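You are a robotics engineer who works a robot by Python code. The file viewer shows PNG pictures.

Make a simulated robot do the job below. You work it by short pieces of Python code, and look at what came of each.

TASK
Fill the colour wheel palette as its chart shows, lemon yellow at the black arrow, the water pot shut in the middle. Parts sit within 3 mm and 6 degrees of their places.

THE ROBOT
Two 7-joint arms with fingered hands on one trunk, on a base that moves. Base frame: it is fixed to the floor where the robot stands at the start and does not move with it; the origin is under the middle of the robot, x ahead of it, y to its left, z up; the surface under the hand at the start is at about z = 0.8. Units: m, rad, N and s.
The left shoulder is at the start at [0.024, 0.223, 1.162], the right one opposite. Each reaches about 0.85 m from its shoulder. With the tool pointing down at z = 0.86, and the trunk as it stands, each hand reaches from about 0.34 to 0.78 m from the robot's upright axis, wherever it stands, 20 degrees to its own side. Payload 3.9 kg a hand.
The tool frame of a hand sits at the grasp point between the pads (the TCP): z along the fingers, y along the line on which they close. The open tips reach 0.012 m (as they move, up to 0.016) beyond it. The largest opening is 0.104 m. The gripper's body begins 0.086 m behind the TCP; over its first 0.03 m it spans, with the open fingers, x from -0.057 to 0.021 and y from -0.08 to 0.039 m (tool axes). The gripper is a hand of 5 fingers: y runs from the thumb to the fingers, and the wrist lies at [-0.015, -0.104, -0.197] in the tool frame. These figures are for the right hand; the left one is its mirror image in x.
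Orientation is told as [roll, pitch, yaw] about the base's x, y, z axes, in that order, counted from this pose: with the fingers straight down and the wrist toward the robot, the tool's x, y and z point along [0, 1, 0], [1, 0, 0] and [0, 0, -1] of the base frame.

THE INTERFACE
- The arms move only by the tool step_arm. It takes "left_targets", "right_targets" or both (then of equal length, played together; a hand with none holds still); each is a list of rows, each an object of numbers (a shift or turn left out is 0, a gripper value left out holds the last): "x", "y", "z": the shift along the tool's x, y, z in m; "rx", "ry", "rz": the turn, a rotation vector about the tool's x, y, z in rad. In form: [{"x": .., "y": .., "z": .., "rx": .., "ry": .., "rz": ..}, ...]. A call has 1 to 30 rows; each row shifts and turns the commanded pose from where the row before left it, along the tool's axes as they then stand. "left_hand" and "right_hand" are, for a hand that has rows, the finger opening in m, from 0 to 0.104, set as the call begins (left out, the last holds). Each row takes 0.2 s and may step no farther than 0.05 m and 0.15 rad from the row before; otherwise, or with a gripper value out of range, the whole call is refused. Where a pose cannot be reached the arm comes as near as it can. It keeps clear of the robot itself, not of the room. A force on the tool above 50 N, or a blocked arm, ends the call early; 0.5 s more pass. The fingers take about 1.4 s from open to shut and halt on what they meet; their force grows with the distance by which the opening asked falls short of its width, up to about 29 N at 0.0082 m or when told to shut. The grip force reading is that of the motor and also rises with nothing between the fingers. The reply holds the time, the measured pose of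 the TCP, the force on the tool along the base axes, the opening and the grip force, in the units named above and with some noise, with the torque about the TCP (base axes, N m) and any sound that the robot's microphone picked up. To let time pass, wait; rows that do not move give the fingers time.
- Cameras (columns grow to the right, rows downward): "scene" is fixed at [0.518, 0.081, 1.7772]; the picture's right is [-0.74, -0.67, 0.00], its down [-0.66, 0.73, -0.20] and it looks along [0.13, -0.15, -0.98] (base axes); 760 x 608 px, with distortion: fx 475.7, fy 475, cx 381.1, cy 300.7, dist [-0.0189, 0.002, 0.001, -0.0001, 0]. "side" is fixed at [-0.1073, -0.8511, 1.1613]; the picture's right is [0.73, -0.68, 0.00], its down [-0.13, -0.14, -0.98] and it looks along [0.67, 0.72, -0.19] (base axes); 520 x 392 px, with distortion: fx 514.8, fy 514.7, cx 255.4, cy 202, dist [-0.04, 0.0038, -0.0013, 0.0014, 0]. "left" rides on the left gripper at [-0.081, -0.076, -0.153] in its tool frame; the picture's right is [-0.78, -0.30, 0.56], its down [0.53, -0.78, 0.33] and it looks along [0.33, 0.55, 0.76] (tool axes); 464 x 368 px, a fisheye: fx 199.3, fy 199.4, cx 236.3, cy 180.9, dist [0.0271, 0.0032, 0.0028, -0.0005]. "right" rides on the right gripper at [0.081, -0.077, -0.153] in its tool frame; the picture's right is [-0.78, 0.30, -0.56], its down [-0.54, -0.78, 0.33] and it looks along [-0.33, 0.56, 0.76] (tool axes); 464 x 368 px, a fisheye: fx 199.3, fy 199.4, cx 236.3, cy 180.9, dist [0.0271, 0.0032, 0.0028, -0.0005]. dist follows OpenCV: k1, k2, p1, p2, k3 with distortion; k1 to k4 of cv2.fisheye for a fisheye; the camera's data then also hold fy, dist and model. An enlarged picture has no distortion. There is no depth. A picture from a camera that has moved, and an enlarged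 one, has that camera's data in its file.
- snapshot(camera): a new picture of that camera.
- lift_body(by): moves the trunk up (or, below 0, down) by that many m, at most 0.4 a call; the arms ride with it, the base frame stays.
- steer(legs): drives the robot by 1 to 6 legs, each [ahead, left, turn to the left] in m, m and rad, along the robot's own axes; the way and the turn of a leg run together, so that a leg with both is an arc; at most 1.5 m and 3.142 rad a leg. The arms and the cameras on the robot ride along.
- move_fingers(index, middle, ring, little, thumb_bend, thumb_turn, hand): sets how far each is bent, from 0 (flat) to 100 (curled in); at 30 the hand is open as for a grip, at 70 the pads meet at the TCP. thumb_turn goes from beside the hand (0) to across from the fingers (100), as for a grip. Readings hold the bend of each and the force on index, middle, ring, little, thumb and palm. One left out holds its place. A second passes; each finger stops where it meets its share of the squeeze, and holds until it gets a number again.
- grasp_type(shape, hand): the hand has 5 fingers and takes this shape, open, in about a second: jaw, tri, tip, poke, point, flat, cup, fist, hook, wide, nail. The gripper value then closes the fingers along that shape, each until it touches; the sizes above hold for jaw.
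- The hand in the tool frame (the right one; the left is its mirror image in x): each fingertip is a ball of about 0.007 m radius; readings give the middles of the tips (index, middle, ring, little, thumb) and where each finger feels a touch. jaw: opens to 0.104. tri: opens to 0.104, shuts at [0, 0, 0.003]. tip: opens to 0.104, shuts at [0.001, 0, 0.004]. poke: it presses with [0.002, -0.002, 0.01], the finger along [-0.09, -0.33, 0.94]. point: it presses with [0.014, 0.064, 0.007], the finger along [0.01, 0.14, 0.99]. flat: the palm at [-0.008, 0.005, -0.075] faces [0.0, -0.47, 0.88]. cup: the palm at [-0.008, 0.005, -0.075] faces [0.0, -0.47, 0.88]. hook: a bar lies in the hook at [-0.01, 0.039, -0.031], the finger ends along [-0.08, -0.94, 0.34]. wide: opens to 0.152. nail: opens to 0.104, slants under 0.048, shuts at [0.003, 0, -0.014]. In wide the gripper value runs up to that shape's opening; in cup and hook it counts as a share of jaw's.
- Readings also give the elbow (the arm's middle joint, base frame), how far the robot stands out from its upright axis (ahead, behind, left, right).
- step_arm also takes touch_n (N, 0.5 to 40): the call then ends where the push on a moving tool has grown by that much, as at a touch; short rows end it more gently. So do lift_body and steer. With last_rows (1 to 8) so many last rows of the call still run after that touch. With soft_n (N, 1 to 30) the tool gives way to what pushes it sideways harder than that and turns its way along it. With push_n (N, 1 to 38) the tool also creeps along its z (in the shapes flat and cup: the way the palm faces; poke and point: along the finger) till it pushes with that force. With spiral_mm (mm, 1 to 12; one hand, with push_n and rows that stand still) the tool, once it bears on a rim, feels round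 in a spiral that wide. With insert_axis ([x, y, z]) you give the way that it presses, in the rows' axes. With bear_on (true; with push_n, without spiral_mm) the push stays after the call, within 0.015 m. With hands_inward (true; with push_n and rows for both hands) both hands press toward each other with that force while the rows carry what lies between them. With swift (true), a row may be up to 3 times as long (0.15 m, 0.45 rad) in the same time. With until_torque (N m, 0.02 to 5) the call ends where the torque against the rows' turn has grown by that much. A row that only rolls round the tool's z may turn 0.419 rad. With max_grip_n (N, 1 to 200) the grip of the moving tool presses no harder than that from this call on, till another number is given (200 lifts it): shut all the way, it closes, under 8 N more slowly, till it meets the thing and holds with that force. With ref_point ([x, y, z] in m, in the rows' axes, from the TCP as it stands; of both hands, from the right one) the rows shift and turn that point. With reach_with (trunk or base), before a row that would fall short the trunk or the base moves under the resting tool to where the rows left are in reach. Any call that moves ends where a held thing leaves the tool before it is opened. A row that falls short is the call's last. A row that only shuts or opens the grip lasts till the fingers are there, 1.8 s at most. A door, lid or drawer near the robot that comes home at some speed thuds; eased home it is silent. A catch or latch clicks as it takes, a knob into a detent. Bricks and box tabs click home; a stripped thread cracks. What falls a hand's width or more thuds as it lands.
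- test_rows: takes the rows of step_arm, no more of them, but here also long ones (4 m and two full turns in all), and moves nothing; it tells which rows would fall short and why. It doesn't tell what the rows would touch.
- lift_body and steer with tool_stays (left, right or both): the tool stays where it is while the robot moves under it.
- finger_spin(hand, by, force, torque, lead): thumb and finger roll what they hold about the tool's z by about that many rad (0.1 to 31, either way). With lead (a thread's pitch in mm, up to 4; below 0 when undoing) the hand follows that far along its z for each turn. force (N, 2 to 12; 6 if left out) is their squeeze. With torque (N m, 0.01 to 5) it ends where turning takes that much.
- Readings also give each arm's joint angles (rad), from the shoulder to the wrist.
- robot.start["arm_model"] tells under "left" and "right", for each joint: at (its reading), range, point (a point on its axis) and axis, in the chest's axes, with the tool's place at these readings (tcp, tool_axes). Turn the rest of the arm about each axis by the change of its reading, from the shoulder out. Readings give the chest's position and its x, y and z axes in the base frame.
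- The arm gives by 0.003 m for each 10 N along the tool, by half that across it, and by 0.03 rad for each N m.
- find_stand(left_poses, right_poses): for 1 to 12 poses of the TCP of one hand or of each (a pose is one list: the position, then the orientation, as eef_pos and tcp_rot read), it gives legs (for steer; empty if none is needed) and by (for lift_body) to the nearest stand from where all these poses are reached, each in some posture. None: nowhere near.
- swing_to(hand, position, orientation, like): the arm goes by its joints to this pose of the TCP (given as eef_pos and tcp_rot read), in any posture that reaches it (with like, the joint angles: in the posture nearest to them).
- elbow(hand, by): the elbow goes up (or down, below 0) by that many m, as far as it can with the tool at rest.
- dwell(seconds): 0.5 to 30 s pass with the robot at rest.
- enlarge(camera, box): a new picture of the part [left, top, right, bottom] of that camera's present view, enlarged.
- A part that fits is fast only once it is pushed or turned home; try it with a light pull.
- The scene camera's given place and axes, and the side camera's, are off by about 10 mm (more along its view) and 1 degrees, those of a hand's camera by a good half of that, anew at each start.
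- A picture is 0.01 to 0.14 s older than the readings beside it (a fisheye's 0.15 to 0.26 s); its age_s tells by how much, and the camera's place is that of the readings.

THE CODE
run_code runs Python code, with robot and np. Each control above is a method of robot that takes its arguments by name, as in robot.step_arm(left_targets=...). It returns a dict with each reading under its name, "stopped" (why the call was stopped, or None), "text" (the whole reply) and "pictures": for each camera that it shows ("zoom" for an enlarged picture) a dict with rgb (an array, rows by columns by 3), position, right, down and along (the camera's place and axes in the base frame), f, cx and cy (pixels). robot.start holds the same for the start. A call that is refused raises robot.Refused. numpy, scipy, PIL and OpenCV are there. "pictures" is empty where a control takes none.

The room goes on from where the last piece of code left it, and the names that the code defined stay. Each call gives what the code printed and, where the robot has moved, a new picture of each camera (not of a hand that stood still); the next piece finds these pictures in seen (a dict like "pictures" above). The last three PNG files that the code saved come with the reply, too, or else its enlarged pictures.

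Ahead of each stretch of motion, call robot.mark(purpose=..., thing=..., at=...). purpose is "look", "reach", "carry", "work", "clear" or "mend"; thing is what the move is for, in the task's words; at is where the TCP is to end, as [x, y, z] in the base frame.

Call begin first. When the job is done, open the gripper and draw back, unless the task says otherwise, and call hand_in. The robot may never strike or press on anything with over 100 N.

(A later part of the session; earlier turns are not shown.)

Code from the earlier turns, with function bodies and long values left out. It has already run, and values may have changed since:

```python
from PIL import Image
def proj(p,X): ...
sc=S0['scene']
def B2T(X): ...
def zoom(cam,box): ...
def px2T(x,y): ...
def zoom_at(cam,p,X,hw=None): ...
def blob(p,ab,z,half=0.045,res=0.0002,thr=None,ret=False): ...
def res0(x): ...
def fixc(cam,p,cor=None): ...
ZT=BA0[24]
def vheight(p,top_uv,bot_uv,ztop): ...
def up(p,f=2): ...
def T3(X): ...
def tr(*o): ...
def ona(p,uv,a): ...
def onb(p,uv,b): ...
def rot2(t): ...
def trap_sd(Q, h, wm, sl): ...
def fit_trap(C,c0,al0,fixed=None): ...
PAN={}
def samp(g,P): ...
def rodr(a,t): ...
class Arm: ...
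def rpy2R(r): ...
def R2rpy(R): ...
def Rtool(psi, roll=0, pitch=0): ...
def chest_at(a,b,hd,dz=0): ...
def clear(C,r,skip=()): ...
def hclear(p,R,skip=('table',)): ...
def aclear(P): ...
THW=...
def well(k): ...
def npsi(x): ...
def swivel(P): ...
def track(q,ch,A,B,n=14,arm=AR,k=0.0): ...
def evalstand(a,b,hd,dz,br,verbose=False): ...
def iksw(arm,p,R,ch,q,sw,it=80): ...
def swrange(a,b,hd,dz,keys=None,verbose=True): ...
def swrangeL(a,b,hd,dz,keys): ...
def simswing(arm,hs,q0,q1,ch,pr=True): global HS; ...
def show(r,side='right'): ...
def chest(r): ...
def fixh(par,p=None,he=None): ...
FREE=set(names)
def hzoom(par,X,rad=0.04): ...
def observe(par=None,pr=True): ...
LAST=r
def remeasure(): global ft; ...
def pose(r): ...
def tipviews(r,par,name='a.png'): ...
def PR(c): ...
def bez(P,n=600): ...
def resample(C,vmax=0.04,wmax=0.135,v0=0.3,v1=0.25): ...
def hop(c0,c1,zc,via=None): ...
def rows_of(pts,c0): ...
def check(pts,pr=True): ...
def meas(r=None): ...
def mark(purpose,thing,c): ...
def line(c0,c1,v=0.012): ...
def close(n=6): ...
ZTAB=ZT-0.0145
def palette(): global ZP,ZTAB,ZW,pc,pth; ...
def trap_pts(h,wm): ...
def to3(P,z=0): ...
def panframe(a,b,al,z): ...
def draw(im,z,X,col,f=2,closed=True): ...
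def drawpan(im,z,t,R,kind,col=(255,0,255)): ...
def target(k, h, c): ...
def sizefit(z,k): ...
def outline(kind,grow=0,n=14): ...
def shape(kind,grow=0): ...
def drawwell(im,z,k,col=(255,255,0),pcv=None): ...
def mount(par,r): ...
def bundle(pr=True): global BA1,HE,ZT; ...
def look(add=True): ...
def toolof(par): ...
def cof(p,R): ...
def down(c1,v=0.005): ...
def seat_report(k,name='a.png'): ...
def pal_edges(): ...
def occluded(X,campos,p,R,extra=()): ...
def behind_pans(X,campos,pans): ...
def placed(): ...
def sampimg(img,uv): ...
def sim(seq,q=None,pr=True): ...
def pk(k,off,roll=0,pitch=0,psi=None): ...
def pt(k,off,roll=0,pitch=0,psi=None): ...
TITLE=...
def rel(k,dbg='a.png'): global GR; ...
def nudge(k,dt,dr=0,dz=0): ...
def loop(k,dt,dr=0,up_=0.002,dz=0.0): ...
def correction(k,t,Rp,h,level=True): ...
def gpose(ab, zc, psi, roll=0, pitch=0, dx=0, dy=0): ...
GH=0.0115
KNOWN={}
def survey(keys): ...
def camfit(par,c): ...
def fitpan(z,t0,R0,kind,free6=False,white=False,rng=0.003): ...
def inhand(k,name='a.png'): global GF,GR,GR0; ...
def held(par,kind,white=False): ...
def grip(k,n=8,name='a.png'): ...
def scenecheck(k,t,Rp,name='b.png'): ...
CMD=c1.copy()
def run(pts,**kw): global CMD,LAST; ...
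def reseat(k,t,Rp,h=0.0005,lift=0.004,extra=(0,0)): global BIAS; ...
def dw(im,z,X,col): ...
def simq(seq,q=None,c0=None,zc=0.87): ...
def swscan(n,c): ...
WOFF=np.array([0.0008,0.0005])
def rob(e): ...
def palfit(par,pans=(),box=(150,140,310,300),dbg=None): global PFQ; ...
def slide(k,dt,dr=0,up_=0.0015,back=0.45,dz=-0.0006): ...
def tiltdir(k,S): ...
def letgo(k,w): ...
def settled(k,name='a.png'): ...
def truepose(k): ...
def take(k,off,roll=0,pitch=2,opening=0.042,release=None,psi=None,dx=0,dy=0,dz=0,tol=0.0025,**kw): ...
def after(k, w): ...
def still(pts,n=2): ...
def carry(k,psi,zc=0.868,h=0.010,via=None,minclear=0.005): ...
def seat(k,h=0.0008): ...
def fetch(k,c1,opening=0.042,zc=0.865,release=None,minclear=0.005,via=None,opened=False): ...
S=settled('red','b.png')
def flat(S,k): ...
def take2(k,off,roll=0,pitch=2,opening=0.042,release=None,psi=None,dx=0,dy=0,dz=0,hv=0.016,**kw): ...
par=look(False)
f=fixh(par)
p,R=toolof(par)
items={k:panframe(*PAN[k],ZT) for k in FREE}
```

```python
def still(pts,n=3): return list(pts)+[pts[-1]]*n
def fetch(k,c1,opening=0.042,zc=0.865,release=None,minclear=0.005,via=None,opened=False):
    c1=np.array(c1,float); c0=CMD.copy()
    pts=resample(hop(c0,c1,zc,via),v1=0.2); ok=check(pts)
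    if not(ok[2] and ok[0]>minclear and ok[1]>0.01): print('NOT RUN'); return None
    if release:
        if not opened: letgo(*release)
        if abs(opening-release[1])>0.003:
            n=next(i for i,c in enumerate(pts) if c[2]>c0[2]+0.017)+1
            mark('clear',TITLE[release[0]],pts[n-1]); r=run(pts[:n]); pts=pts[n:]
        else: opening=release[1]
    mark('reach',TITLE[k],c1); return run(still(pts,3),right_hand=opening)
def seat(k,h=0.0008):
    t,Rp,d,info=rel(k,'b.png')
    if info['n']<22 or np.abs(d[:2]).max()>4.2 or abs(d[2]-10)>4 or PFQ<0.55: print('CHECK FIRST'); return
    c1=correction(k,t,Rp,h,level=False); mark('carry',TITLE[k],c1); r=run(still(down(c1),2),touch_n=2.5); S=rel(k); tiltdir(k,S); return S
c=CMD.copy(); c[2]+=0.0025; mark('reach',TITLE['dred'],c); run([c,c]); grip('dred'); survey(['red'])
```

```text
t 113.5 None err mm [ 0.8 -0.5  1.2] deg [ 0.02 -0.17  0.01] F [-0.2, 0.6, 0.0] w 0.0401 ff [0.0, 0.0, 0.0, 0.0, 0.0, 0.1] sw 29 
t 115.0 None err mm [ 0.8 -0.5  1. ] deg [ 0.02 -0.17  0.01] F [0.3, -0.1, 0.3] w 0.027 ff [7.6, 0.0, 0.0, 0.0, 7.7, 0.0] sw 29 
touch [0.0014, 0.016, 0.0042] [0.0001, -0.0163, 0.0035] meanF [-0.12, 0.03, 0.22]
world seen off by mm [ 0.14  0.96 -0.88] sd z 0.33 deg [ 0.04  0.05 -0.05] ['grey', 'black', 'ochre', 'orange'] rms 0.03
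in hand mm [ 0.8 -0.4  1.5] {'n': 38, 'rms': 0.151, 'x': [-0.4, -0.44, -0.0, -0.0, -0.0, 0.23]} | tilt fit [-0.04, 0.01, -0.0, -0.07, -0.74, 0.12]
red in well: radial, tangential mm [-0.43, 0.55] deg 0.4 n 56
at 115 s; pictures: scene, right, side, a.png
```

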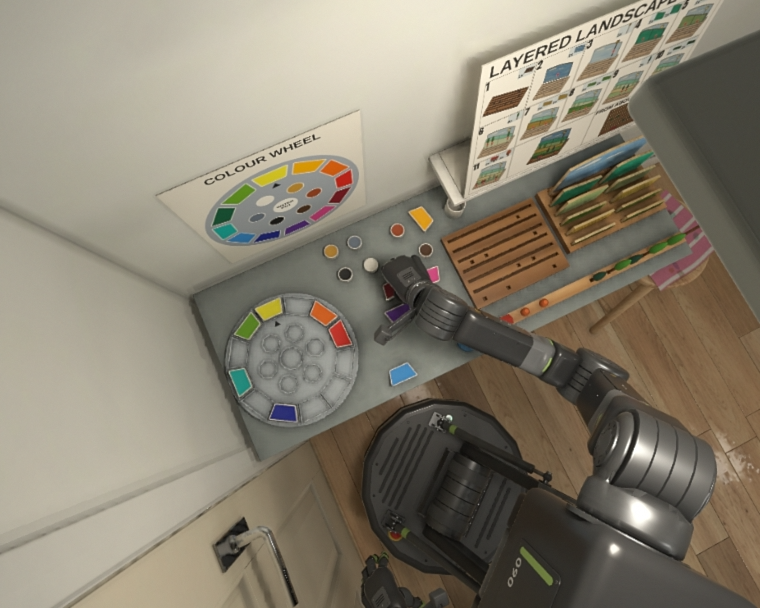

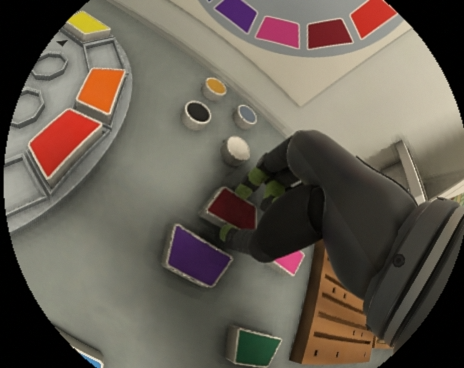

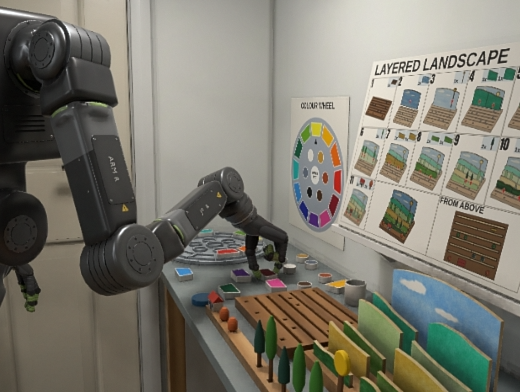

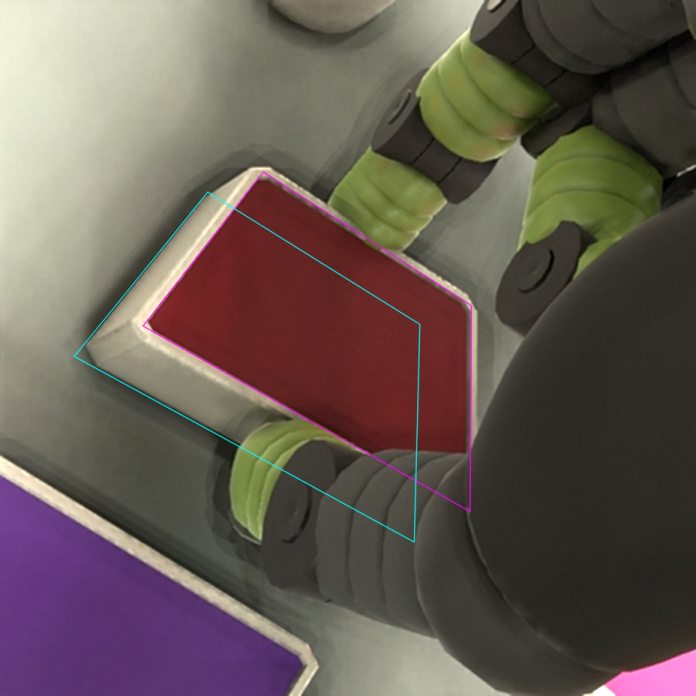

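```python
def good(S,k):
    w=well(k); n=np.degrees(rot2(-w[2])@B2T(S[1][:,2])); return np.abs(S[2][:2]).max()<1.0 and S[2][2]<2.6 and abs(n[0])<3.0 and abs(n[1])<(2.0 if k in THW else 3.0)
def put(k,psi,w=0.041,**kw):
    global S
    r=carry(k,psi,**kw)
    if not r or r['stopped']: return False
    S=seat(k,0.001)
    if S is None or not good(S,k): print('HOLDING'); return False
    letgo(k,w); S=settled(k); print('flat',flat(S,k)); return flat(S,k)
put('dred',60)
```

```text
n 12 hand 0.090 board12 arm 0.052 house jm 0.35 j4 err 0.0000 sw 34 [ 0.06  0.48 -0.32  2.04  0.42 -1.22  0.13] ['every row is in reach']
t 118.2 None err mm [ 0.8 -0.2  2.4] deg [-0.25  0.    0.06] F [0.3, -0.7, -0.5] w 0.0267 ff [7.9, 0.0, 0.0, 0.1, 7.9, 0.0] sw 35 
palette seen off by mm [ 1.28  0.98 -0.15] deg [-0.01 -0.04  0.19] n 79 / 104
pan vs well mm [ 0.4 -0.1 11. ] yaw -1.3 tilt 0.5 {'n': 37, 'rms': 0.034, 'x': [-0.16, 0.22, -0.0, 0.13, 0.36, -0.85]}
corr mm [ -0.3  -0.  -10. ] deg [ 1.31 -0.    0.  ]
t 119.6 None err mm [1.8 0.2 0.8] deg [-0.41  0.06  0.29] F [0.3, 0.8, -0.6] w 0.0257 ff [7.3, 0.0, 0.0, 0.0, 7.0, 0.0] sw 35 
palette seen off by mm [ 0.26 -0.14  0.11] deg [-0.02  0.    0.15] n 75 / 96
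pan vs well mm [-0.1 -0.4  0.8] yaw 0.3 tilt 1.3 {'n': 40, 'rms': 0.053, 'x': [0.23, 0.22, -0.0, 0.39, 1.02, -0.39]}
radial, tangential: offset [0.4 0.1] top leans deg [ 1.2 -0.4]
t 121.4 None err mm [1.6 0.4 0.6] deg [-0.41  0.06  0.29] F [-0.2, 0.5, 0.1] w 0.0386 ff [0.1, 0.1, 0.1, 0.1, 0.0, 0.0] sw 35 
palette seen off by mm [ 0.03 -0.1   0.25] deg [-0.01 -0.01  0.15] n 75 / 97
{'n': 52, 'rms': 0.054, 'x': [0.35, -0.07, -0.0, -0.53, -0.59, 0.84]}
radial, tangential: offset [ 0.3 -0.1] top leans deg [-0.6  0.5]
flat True
at 121 s; pictures: scene, right, side, b.png, a.png
```

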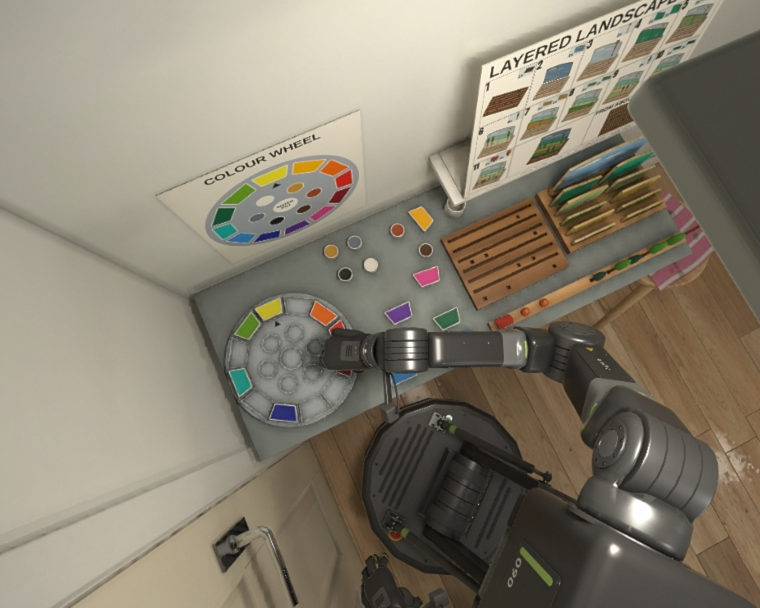

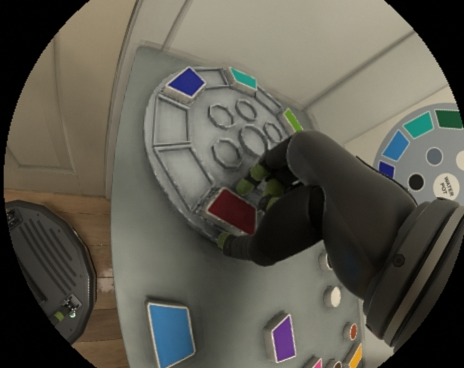

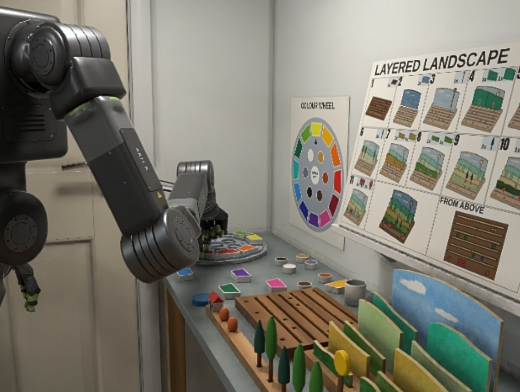

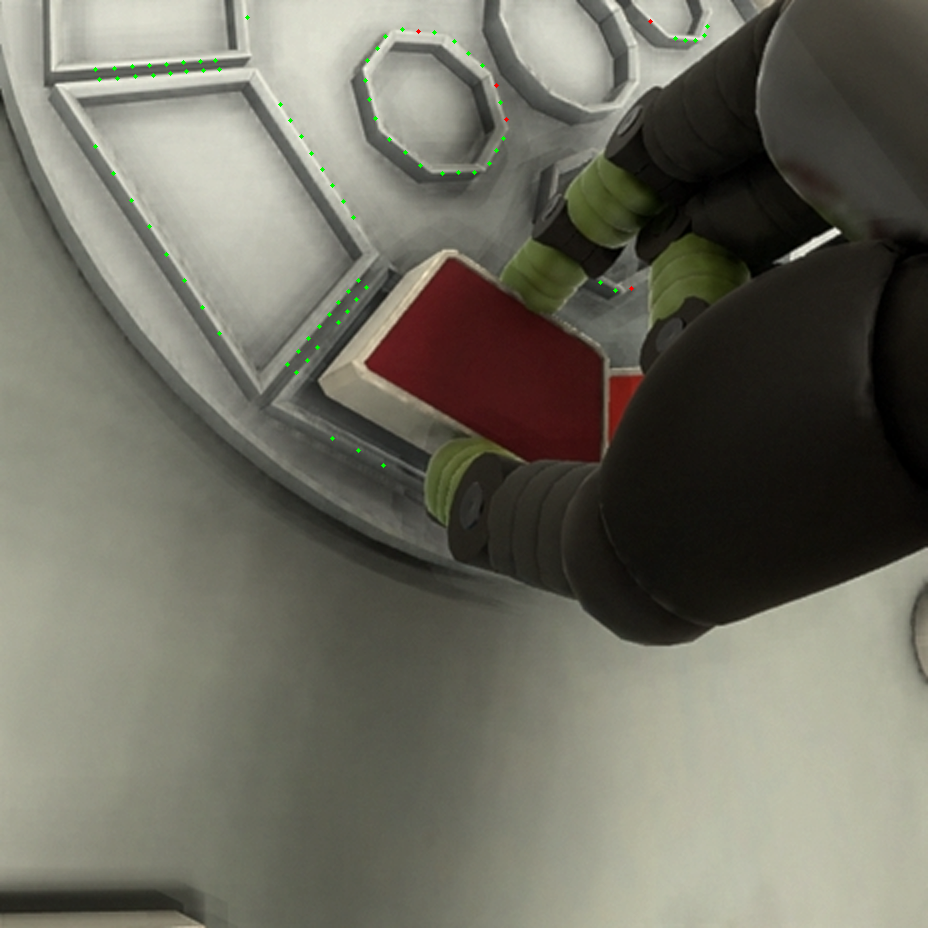

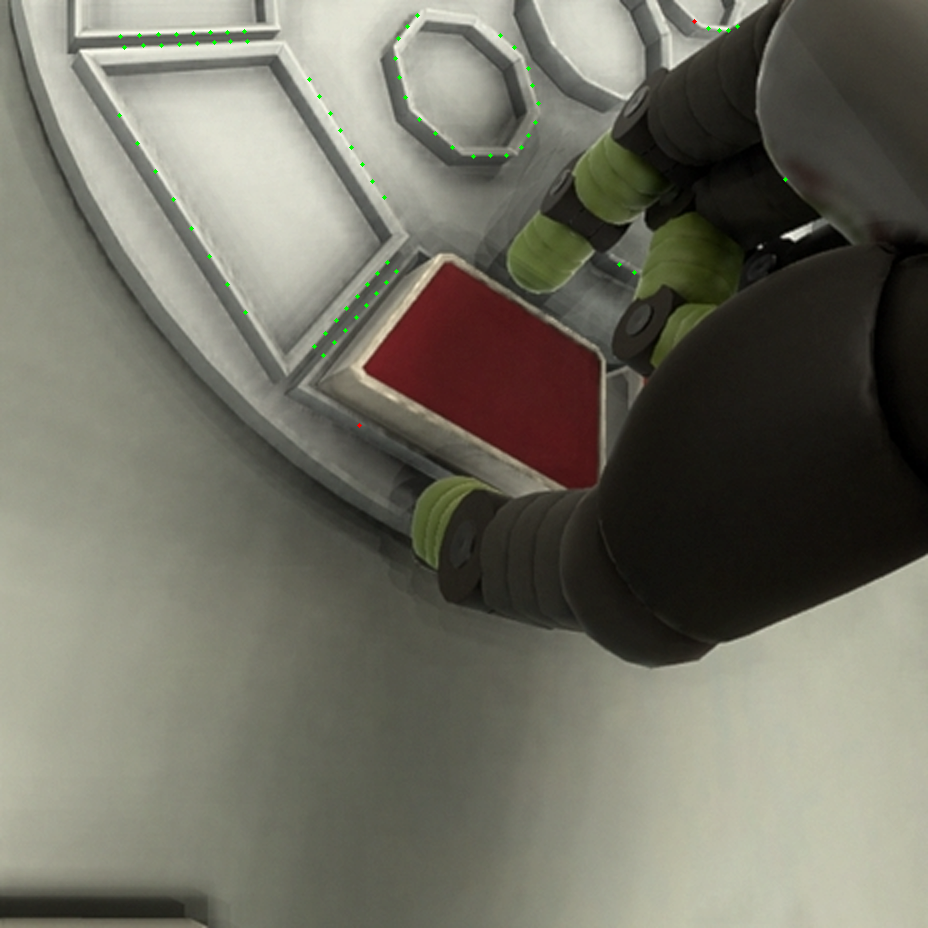

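```python
CMD[:3]+=[0.0008,0,0.001]
def refresh(keys):
    for k in keys:
        kind='w' if k in THW else 'r'; t0,R0=panframe(*PAN[k],ZT)
        z=fixc('scene',zoom_at('scene',fixc('scene',sc),t0)); t,Rp,info,U=fitpan(z,t0,R0,kind,False,k=='white')
        if info['n']>=45: xa=B2T(Rp[:,0]); PAN[k]=np.r_[B2T(t),PAN[k][2]+np.radians(info['x'][5])]; print(k,'moved',info['x'][:2],info['x'][5],end='; ')
        else: print(k,'hidden',end='; ')
    print()
refresh(['purple','dgreen','pink','white','lblue'])
if take('dgreen',0,0,2,0.042,**after('dred',0.041)):
    survey(['dred']); put('dgreen',60)
```

```text
purple moved [-1.21, 0.07] -1.85; dgreen moved [0.04, -0.03] 0.02; pink moved [0.06, 0.02] -0.11; white moved [0.1, 0.09] -0.0; lblue hidden; 
n 12 hand 0.033 board12 arm 0.055 house jm 0.10 j4 err 0.0000 sw 36 [-0.58  0.31  0.16  2.32 -0.13 -1.26  0.8 ] ['every row is in reach']
t 124.5 None err mm [-0.7  1.1  0.1] deg [-0.25 -0.4   0.06] F [0.1, 0.3, 0.0] w 0.0386 ff [0.1, 0.0, 0.0, 0.0, 0.1, 0.1] sw 34 
world seen off by mm [-0.5   0.12 -0.7 ] sd z 0.35 deg [ 0.02  0.03 -0.07] ['purple', 'lblue'] rms 0.03
true - commanded mm [-0.2 -1.3  0.1] deg [-0.21 -0.36 -0.04]
t 125.9 None err mm [-1.1  1.3 -0.1] deg [-0.19 -0.34 -0.11] F [0.1, 0.1, -0.7] w 0.028 ff [7.8, 0.0, 0.1, 0.0, 7.8, 0.1] sw 34 
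touch [0.0012, 0.0155, 0.0039] [-0.0007, -0.0165, 0.0031] meanF [0.0, 0.52, 0.15]
world seen off by mm [-0.37 -0.58 -1.09] sd z 0.44 deg [-0.05  0.03 -0.05] ['purple', 'black', 'lblue'] rms 0.14
in hand mm [ 0.3 -0.9  0.8] {'n': 39, 'rms': 0.169, 'x': [-1.0, 0.28, 0.0, -0.0, 0.0, 0.49]} | tilt fit [0.02, -0.01, 0.0, -0.12, -0.05, 0.04]
dred in well: radial, tangential mm [0.39, 0.53] deg 0.87 n 56
n 15 hand 0.027 left2 arm 0.040 house jm 0.12 j4 err 0.0000 sw 23 [ 0.66  0.13 -0.46  1.19  0.38 -1.06  0.  ] ['every row is in reach']
t 130.4 None err mm [0.9 0.2 0.5] deg [-0.32 -0.06  0.29] F [-1.0, 0.1, -0.5] w 0.0281 ff [7.9, 0.0, 0.0, 0.1, 7.9, 0.0] sw 30 
palette seen off by mm [2.35 0.06 0.1 ] deg [-0.04 -0.02  0.1 ] n 57 / 64
pan vs well mm [-0.7  0.6 10.1] yaw -1.4 tilt 0.5 {'n': 40, 'rms': 0.17, 'x': [0.14, 0.57, -0.0, 0.45, -0.08, -1.12]}
corr mm [ 0.8 -0.7 -9.1] deg [ 1.41 -0.    0.  ]
t 131.8 None err mm [ 0.  -0.2  0.2] deg [-0.12  0.06  0.41] F [0.2, 1.1, -0.3] w 0.0281 ff [8.3, 0.0, 0.0, 0.0, 7.7, 0.0] sw 30 
palette seen off by mm [ 0.23  2.06 -1.34] deg [-0.02 -0.    0.09] n 60 / 64
pan vs well mm [ 0.6 -0.3  2.4] yaw 0.0 tilt 0.2 {'n': 41, 'rms': 0.166, 'x': [1.09, 0.34, 0.0, 0.22, 0.5, -1.12]}
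radial, tangential: offset [ 0.  -0.7] top leans deg [0.1 0.1]
t 133.4 None err mm [ 0.3 -0.1 -0. ] deg [-0.18  0.06  0.29] F [-0.9, -0.5, 1.1] w 0.0404 ff [0.1, 0.0, 0.0, 0.1, 0.0, 0.1] sw 30 
palette seen off by mm [ 0.15  1.89 -0.83] deg [-0.01 -0.    0.11] n 63 / 65
{'n': 51, 'rms': 0.037, 'x': [-0.47, -0.06, -0.0, 0.27, 0.18, 0.31]}
radial, tangential: offset [-0.5 -0.1] top leans deg [ 0.2 -0.3]
flat True
at 133 s; pictures: scene, right, side, b.png, a.png
```

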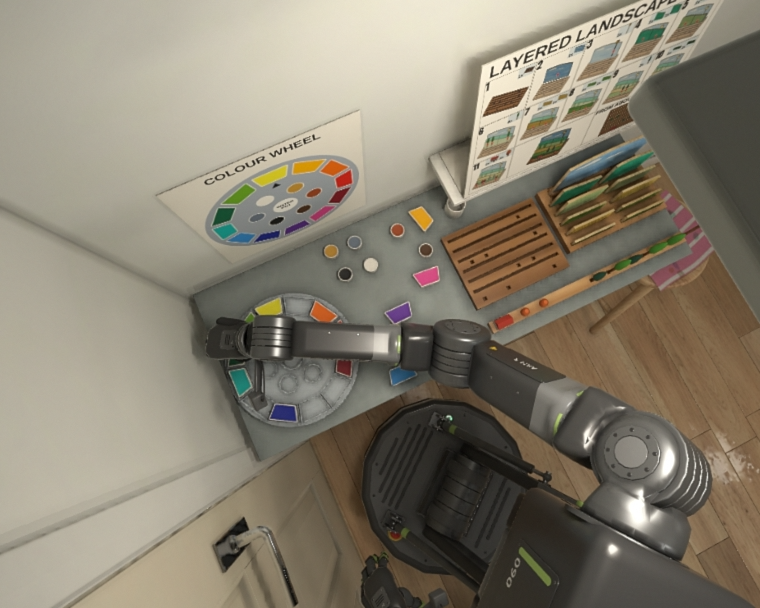

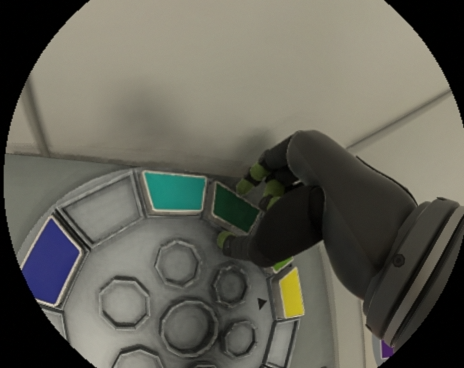

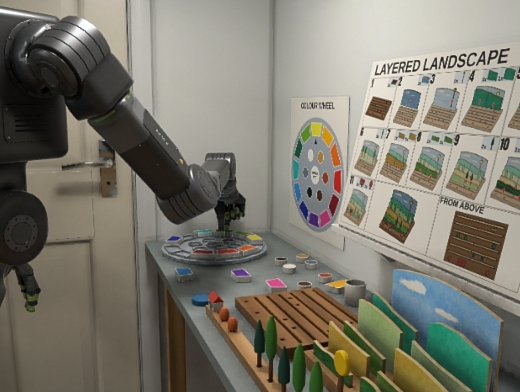

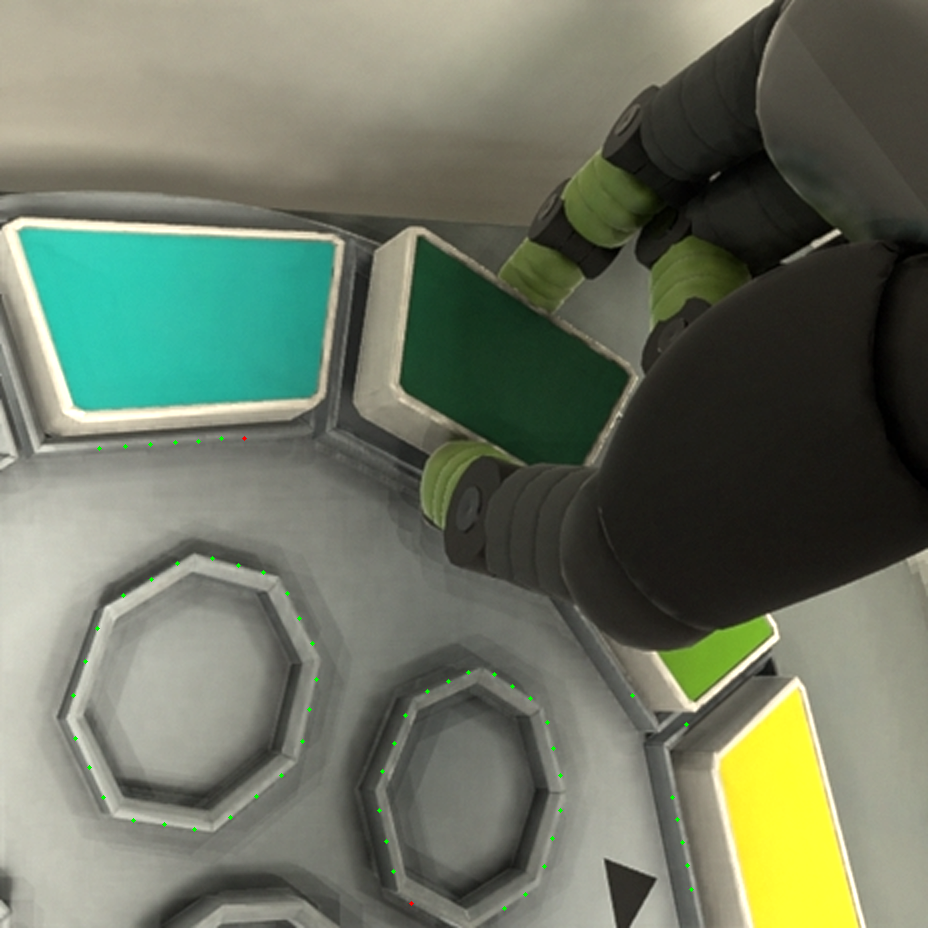

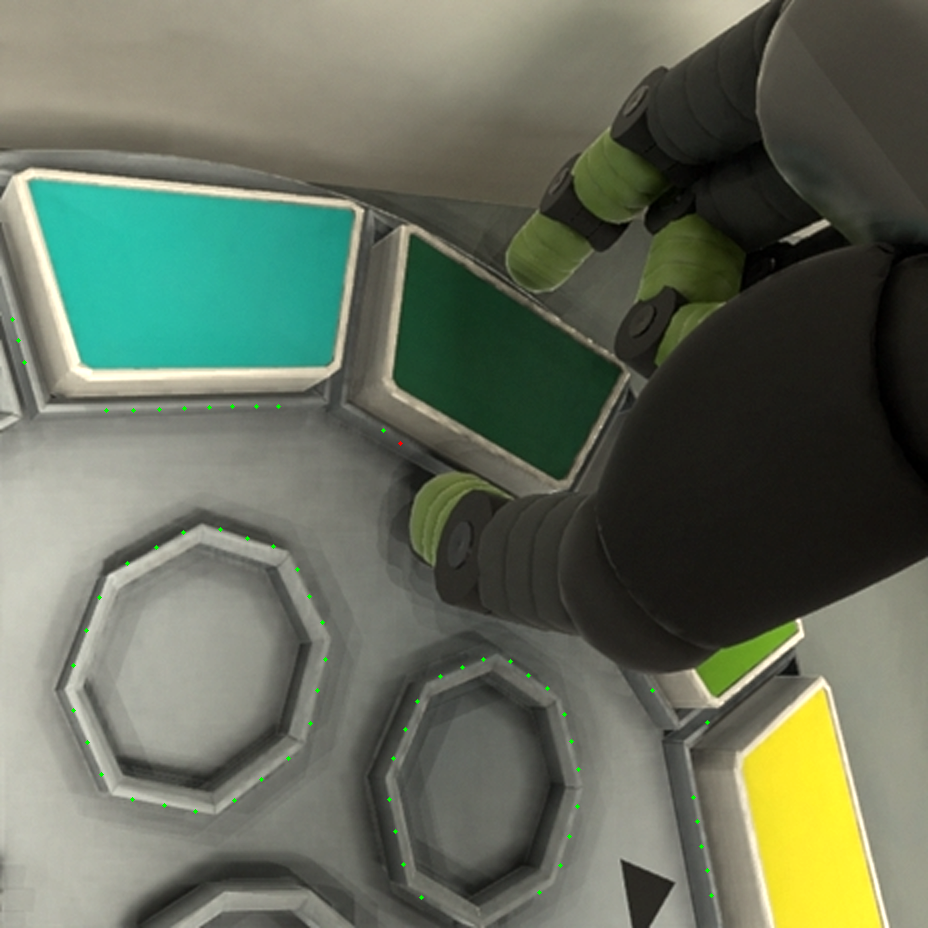

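```python
if take('pink',0,10,2,0.042,**after('dgreen',0.041)):
    survey(['dgreen'])
    c1=target('pink',0.010,[0,0,0,210,CMD[4],CMD[5]]); pts=resample(hop(CMD,c1,0.868),v1=0.2); check(pts)
    print(robot.test_rows(right_targets=rows_of(pts[1::2],CMD))['text'])
```

```text
n 15 hand 0.029 left2 arm 0.043 house jm 0.39 j4 err 0.0001 sw 45 [-0.21  0.59 -0.03  2.05 -0.09 -1.5   0.95] ['every row is in reach']
t 137.9 None err mm [-1.   0.5 -0.6] deg [ 0.18 -0.32 -0.14] F [0.5, 0.0, 0.9] w 0.0403 ff [0.0, 0.0, 0.1, 0.0, 0.1, 0.0] sw 44 
world seen off by mm [ 1.38  1.5  -0.31] sd z 0.35 deg [-0.08 -0.06  0.06] ['purple', 'sienna', 'grey', 'black', 'ochre'] rms 0.19
true - commanded mm [-2.  -0.6 -0.3] deg [ 0.18 -0.41  0.04]
t 139.0 None err mm [-1.1  0.6 -0.9] deg [ 0.18 -0.32 -0.14] F [0.3, 0.9, -0.1] w 0.0305 ff [5.8, 0.0, 0.0, 0.1, 5.5, 0.0] sw 44 
touch [0.0011, 0.0162, 0.0035] [-0.0004, -0.0165, 0.0028] meanF [-0.01, -0.12, 0.04]
world seen off by mm [ 0.92  0.53 -0.76] sd z 0.44 deg [0.03 0.05 0.06] ['purple', 'grey', 'black', 'ochre'] rms 0.05
in hand mm [-1.3 -0.9  0.5] {'n': 44, 'rms': 0.13, 'x': [-1.91, 0.06, -0.0, 0.0, 0.0, -0.06]} | tilt fit [-0.04, 0.0, -0.0, 0.38, 0.24, 0.09]
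dgreen in well: radial, tangential mm [-0.87, 0.07] deg 0.24 n 56
n 32 hand 0.049 board0 arm 0.066 trees jm 0.12 j6 err 0.0001 sw 60 [ 0.89  0.4  -1.05  1.21  1.53 -1.88 -2.32] ['every row is in reach']
every row is in reach
right fingertips at the last pose, as now bent (base frame): [[0.569, 0.141, 0.833], [0.594, 0.144, 0.887], [0.597, 0.16, 0.898], [0.597, 0.169, 0.905], [0.611, 0.147, 0.833]]
at 139 s; pictures: scene, right, side, a.png
```

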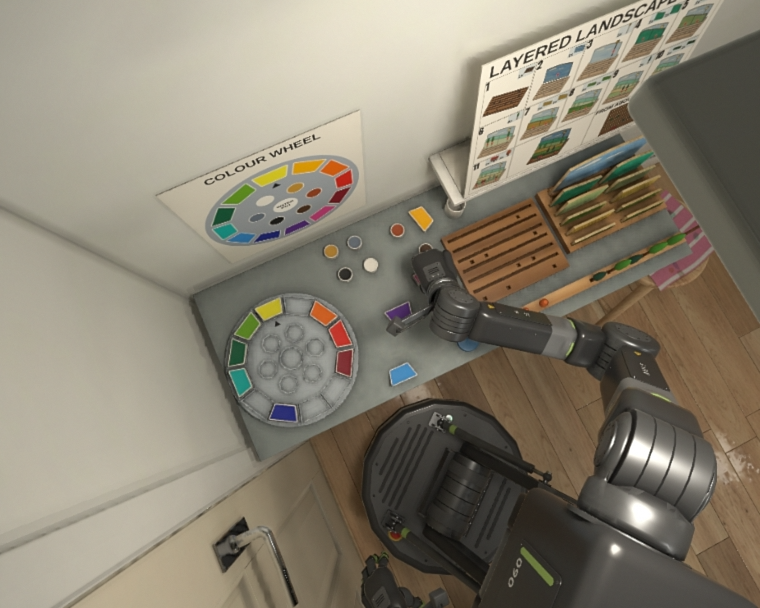

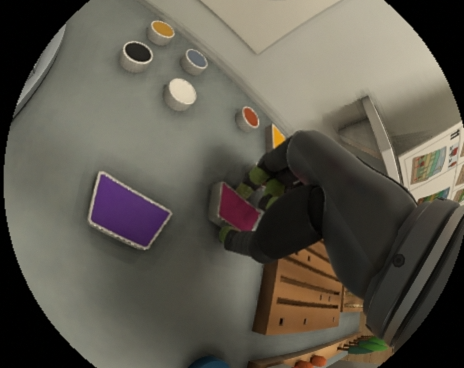

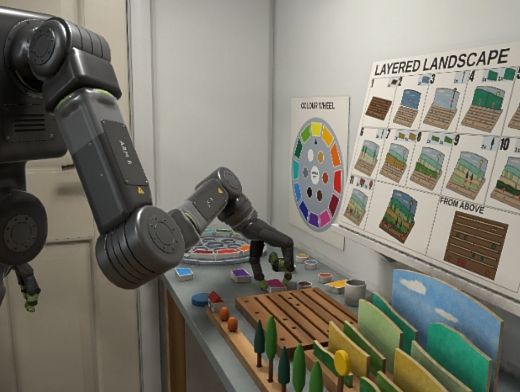

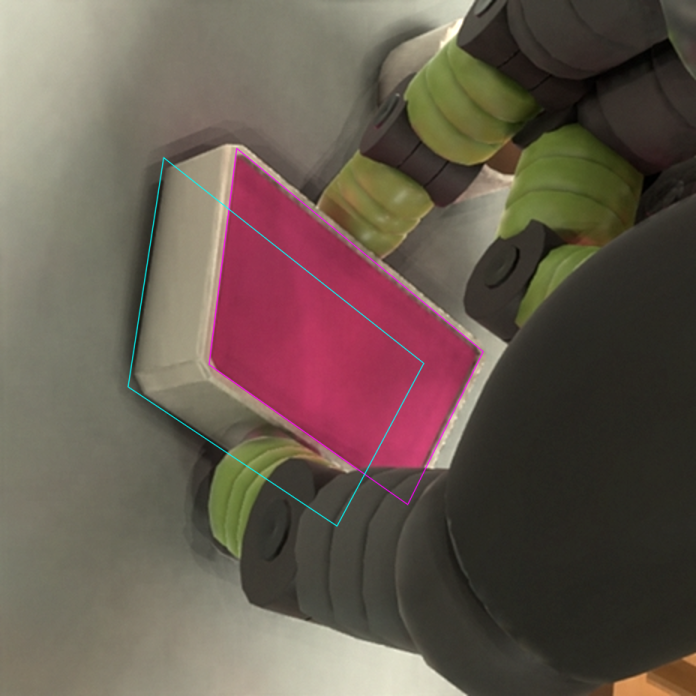

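```python
def carry(k,psi,zc=0.868,h=0.010,via=None,minclear=0.005):
    c1=target(k,h,[0,0,0,psi,CMD[4],CMD[5]]); c1[:2]+=WOFF; C=hop(CMD,c1,zc,via); pts=resample(C,v1=0.2)
    if len(pts)>27: pts=resample(C,wmax=0.148,v0=0.4,v1=0.25)
    ok=check(pts)
    if not(ok[2] and ok[0]>minclear and ok[1]>0.01): print('NOT RUN'); return None
    mark('carry',TITLE[k],c1)
    if len(pts)<=27: return run(still(pts))
    r=run(pts); return r if r['stopped'] else run([pts[-1]]*2)
put('pink',210)
```

```text
n 29 hand 0.049 board0 arm 0.066 trees jm 0.12 j6 err 0.0001 sw 60 [ 0.89  0.4  -1.05  1.21  1.53 -1.88 -2.32] ['every row is in reach']
t 145.3 None err mm [-1.2  2.6  0.3] deg [-0.19  0.31 -0.02] F [-0.2, 0.1, -0.5] w 0.0272 ff [6.8, 0.0, 0.0, 0.0, 6.7, 0.1] sw 65 
t 145.8 None err mm [-1.2  2.6  0.4] deg [-0.17  0.31 -0.14] F [0.3, -0.2, -1.1] w 0.0272 ff [6.9, 0.0, 0.1, 0.0, 6.7, 0.0] sw 65 
palette seen off by mm [ 0.01  1.98 -0.04] deg [-0.01 -0.01  0.17] n 54 / 74
pan vs well mm [-1.4 -1.1  9.8] yaw -0.1 tilt 0.7 {'n': 28, 'rms': 0.114, 'x': [0.03, 0.53, -0.0, 0.17, 0.38, 0.27]}
corr mm [ 1.3  1.3 -8.8] deg [ 0.09  0.   -0.  ]
t 147.2 stopped in row 5 (right hand): the force on the tool changed by as much as was asked; the commanded pose now lies on the row's line, as far along as the tool got err mm [-0.5  0.6  1. ] deg [-0.38  0.31 -0.14] F [-0.3, -1.6, 0.7] w 0.0272 ff [7.3, 0.1, 0.0, 0.1, 6.9, 0.1] sw 65 
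palette seen off by mm [ 1.28  1.8  -0.04] deg [0.01 0.   0.02] n 54 / 69
pan vs well mm [ 0.7 -1.   2.6] yaw -0.6 tilt 4.2 {'n': 38, 'rms': 0.074, 'x': [0.34, 0.85, -0.0, -3.46, 0.41, -0.29]}
radial, tangential: offset [-0.1  1.2] top leans deg [0.6 4.1]
HOLDING
at 147 s; pictures: scene, right, side, b.png, a.png
```

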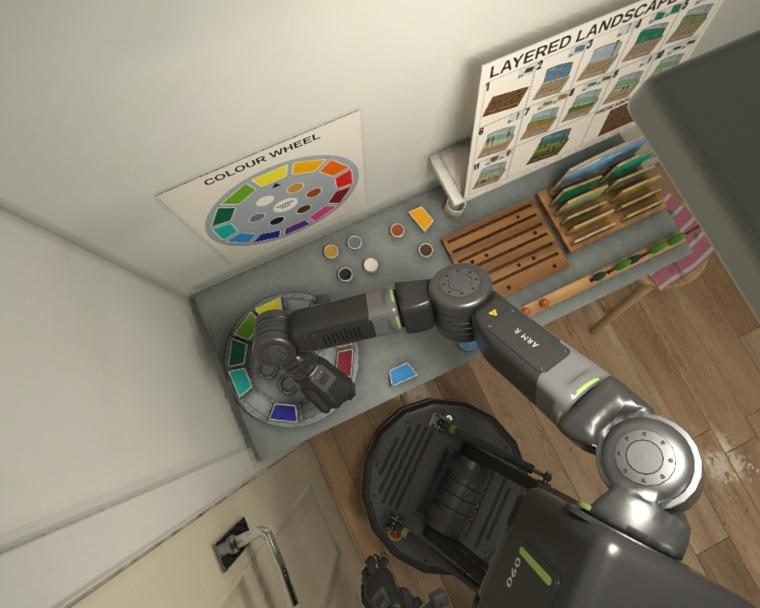

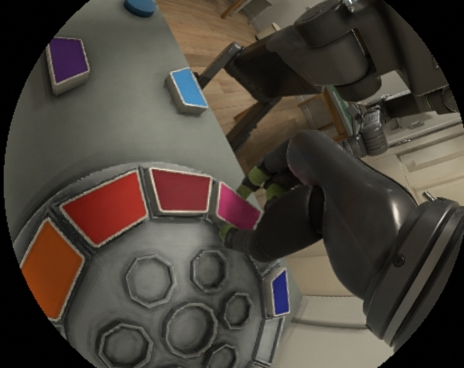

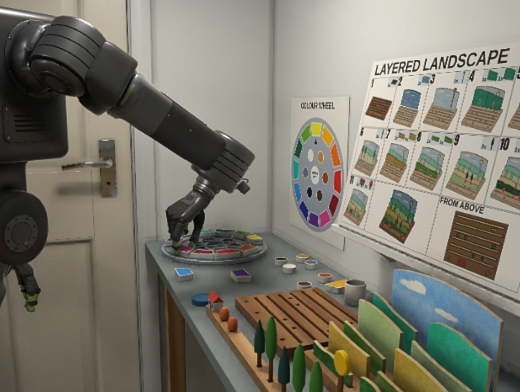

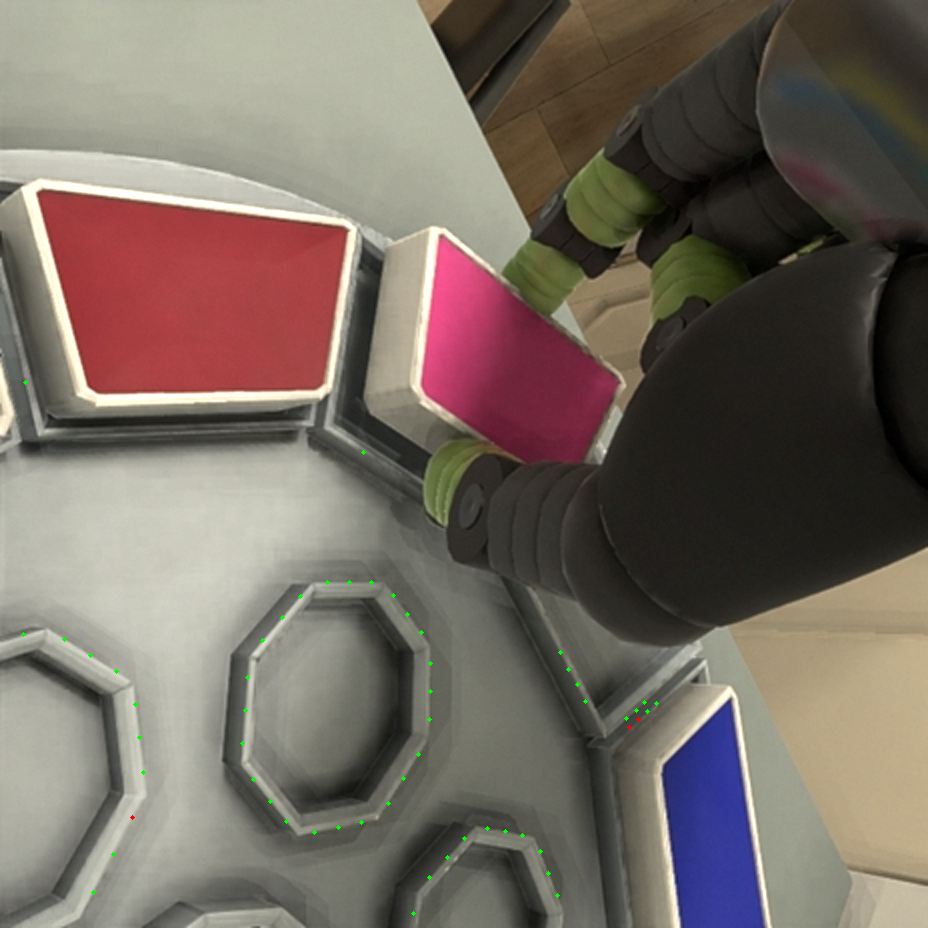

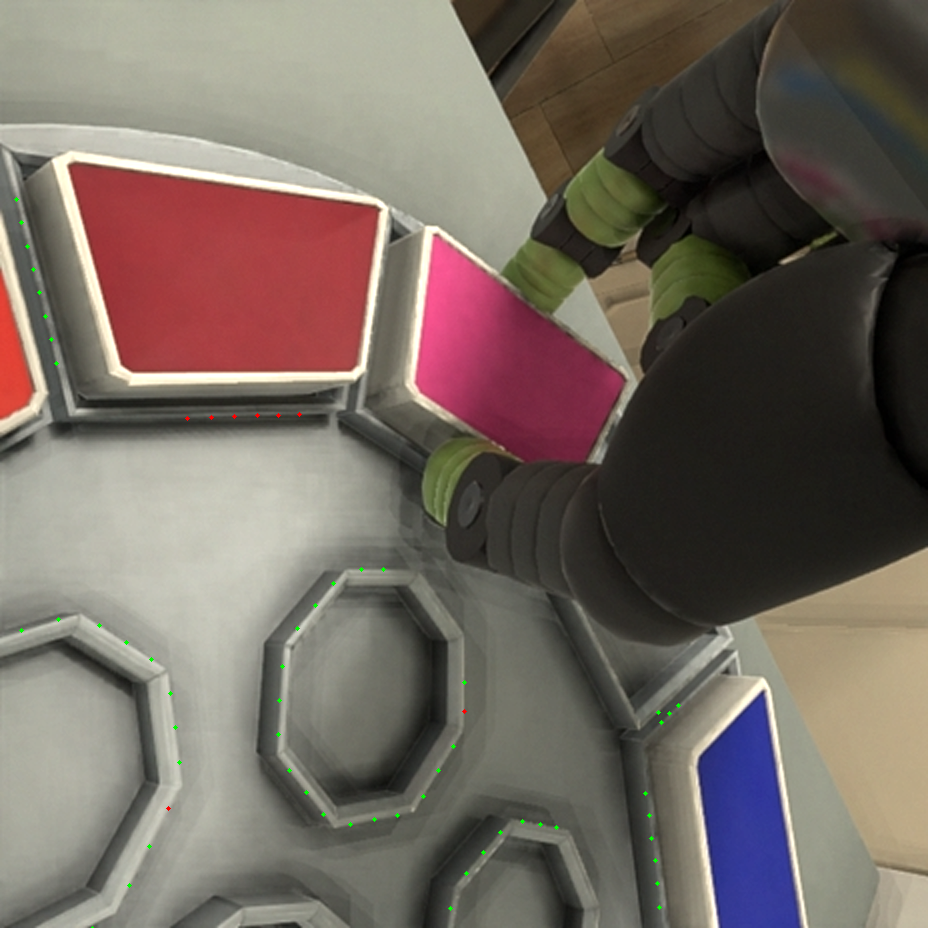

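```python
def slide(k,dt,dr=0,up_=0.001,back=0.45,dz=-0.0012):
    w=well(k); d=rot2(w[2])@[dr,dt]; u=CMD.copy(); u[:2]+=d; u[2]+=up_; c=CMD.copy(); c[:2]+=d*(1-back); c[2]+=dz
    mark('mend',TITLE[k],c); r=run([u,u,(u+c)/2,c,c],touch_n=4); S=rel(k); tiltdir(k,S); return S
S=slide('pink',0.002,0.0003)
```

```text
t 148.6 None err mm [-0.3  1.3  0.4] deg [-0.38  0.31 -0.14] F [0.5, 0.4, -0.1] w 0.0265 ff [7.1, 0.0, 0.1, 0.0, 7.3, 0.0] sw 65 
palette seen off by mm [-0.23  1.46 -0.72] deg [0.01 0.   0.15] n 60 / 75
pan vs well mm [ 1.4 -1.2  1.7] yaw -0.2 tilt 1.1 {'n': 36, 'rms': 0.092, 'x': [0.18, 0.52, -0.0, -0.34, 0.39, 0.13]}
radial, tangential: offset [-0.6  1.7] top leans deg [0.7 0.9]
at 149 s; pictures: scene, side, a.png
```

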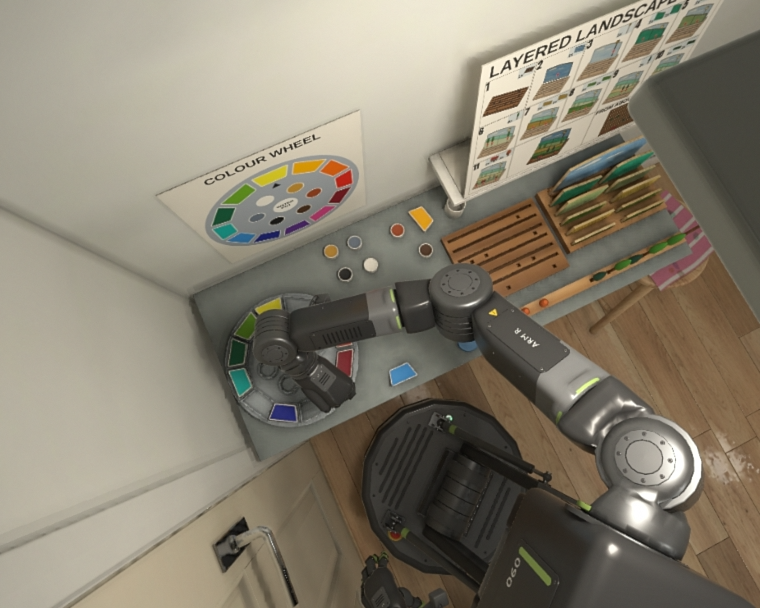

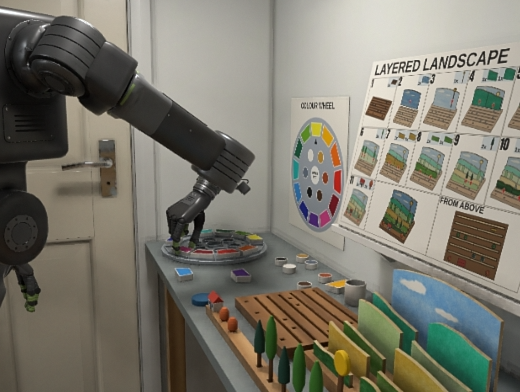

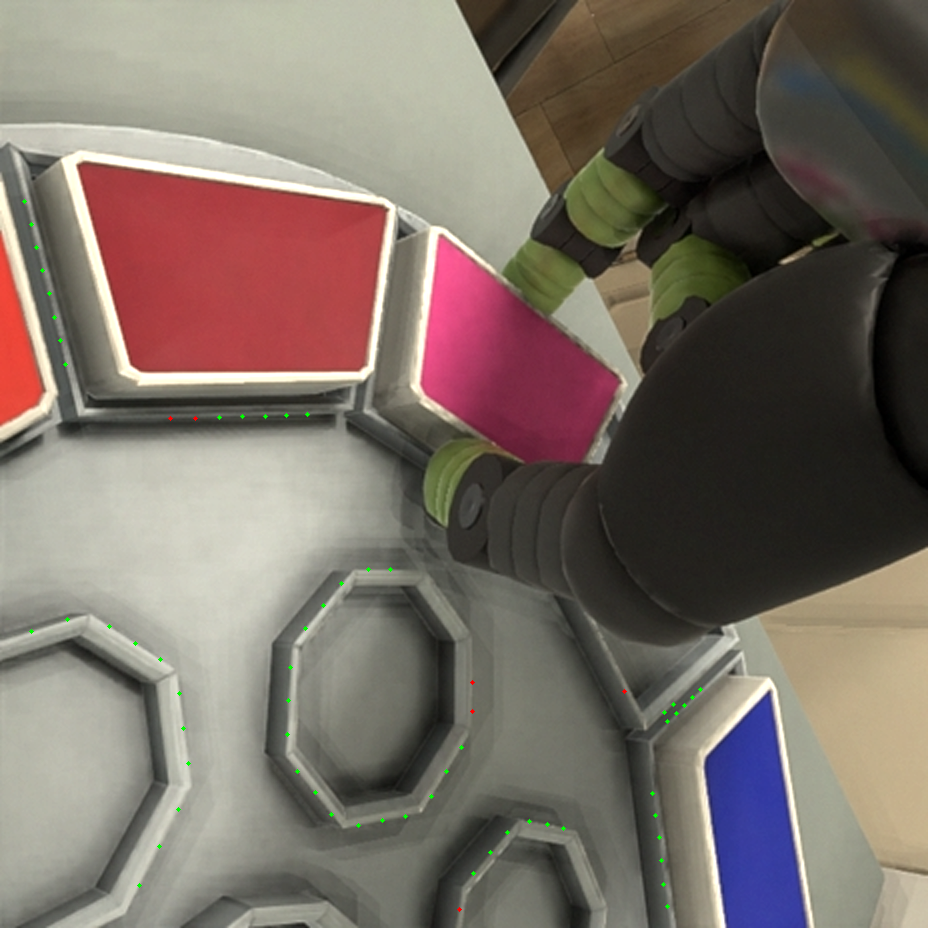

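```python
def close(n=8):
    r=run([CMD],right_hand=0.0,max_grip_n=n)
    if min(r['right_finger forces'][0],r['right_finger forces'][4])<0.82*n or r['right_grip_width']>CLOSEW: r=run([CMD,CMD])
    return r
CLOSEW=0.0295
letgo('pink',0.041); S=settled('pink','b.png')
if flat(S,'pink'):
    if take('lblue',0,3,2,0.041,**after('pink',0.041)): survey(['pink','dred','red','lemon','turq','dblue'])
```

```text
t 150.1 None err mm [-0.4  1.3  0.3] deg [-0.38  0.31 -0.14] F [-0.4, -0.5, 0.6] w 0.0405 ff [0.0, 0.1, 0.0, 0.1, 0.0, 0.0] sw 65 
palette seen off by mm [-0.03  1.48 -0.55] deg [ 0.01 -0.    0.15] n 56 / 75
{'n': 40, 'rms': 0.022, 'x': [0.1, 0.6, 0.0, -0.11, 0.08, 0.26]}
radial, tangential: offset [0.1 0.6] top leans deg [0.1 0.1]
n 9 hand 0.129 left27 arm 0.102 sheets jm 0.17 j6 err 0.0000 sw 75 [ 0.6   0.88 -1.01  1.73  1.66 -1.51 -1.83] ['every row is in reach']
t 152.7 None err mm [0.3 0.1 1. ] deg [-0.31  0.21  0.01] F [0.1, -0.4, 0.1] w 0.0406 ff [0.0, 0.0, 0.1, 0.1, 0.0, 0.0] sw 78 
world seen off by mm [1.29 0.66 0.09] sd z 0.34 deg [-0.01 -0.    0.02] ['purple', 'dred'] rms 0.01
true - commanded mm [-2.1 -1.3  1. ] deg [-0.24  0.24 -0.01]
t 154.3 None err mm [-1.6  0.6  0.7] deg [-0.36  0.21 -0.11] F [-0.1, 0.1, -0.6] w 0.0268 ff [7.7, 0.0, 0.0, 0.0, 7.6, 0.0] sw 78 
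touch [0.0004, 0.0148, 0.0045] [0.0006, -0.0168, 0.0038] meanF [-0.16, 0.16, 0.1]
world seen off by mm [ 0.66  0.51 -1.17] sd z 0.35 deg [-0.02  0.01  0.03] ['purple', 'dred'] rms 0.01
in hand mm [-0.7 -1.   1.2] {'n': 35, 'rms': 0.174, 'x': [0.83, -0.27, -0.0, 0.0, 0.0, 0.51]} | tilt fit [-0.34, 0.08, -0.0, 0.47, 1.95, -0.7]
pink in well: radial, tangential mm [0.05, 0.82] deg 0.45 n 56
dred in well: radial, tangential mm [0.38, 0.54] deg 0.89 n 56
red in well: radial, tangential mm [-0.48, 0.61] deg 0.34 n 56
lemon in well: radial, tangential mm [-0.09, -0.33] deg 0.47 n 56
turq in well: radial, tangential mm [-0.83, 0.2] deg 0.25 n 52
dblue in well: radial, tangential mm [-0.18, 0.53] deg -0.17 n 56
at 154 s; pictures: scene, right, side, b.png, a.png
```

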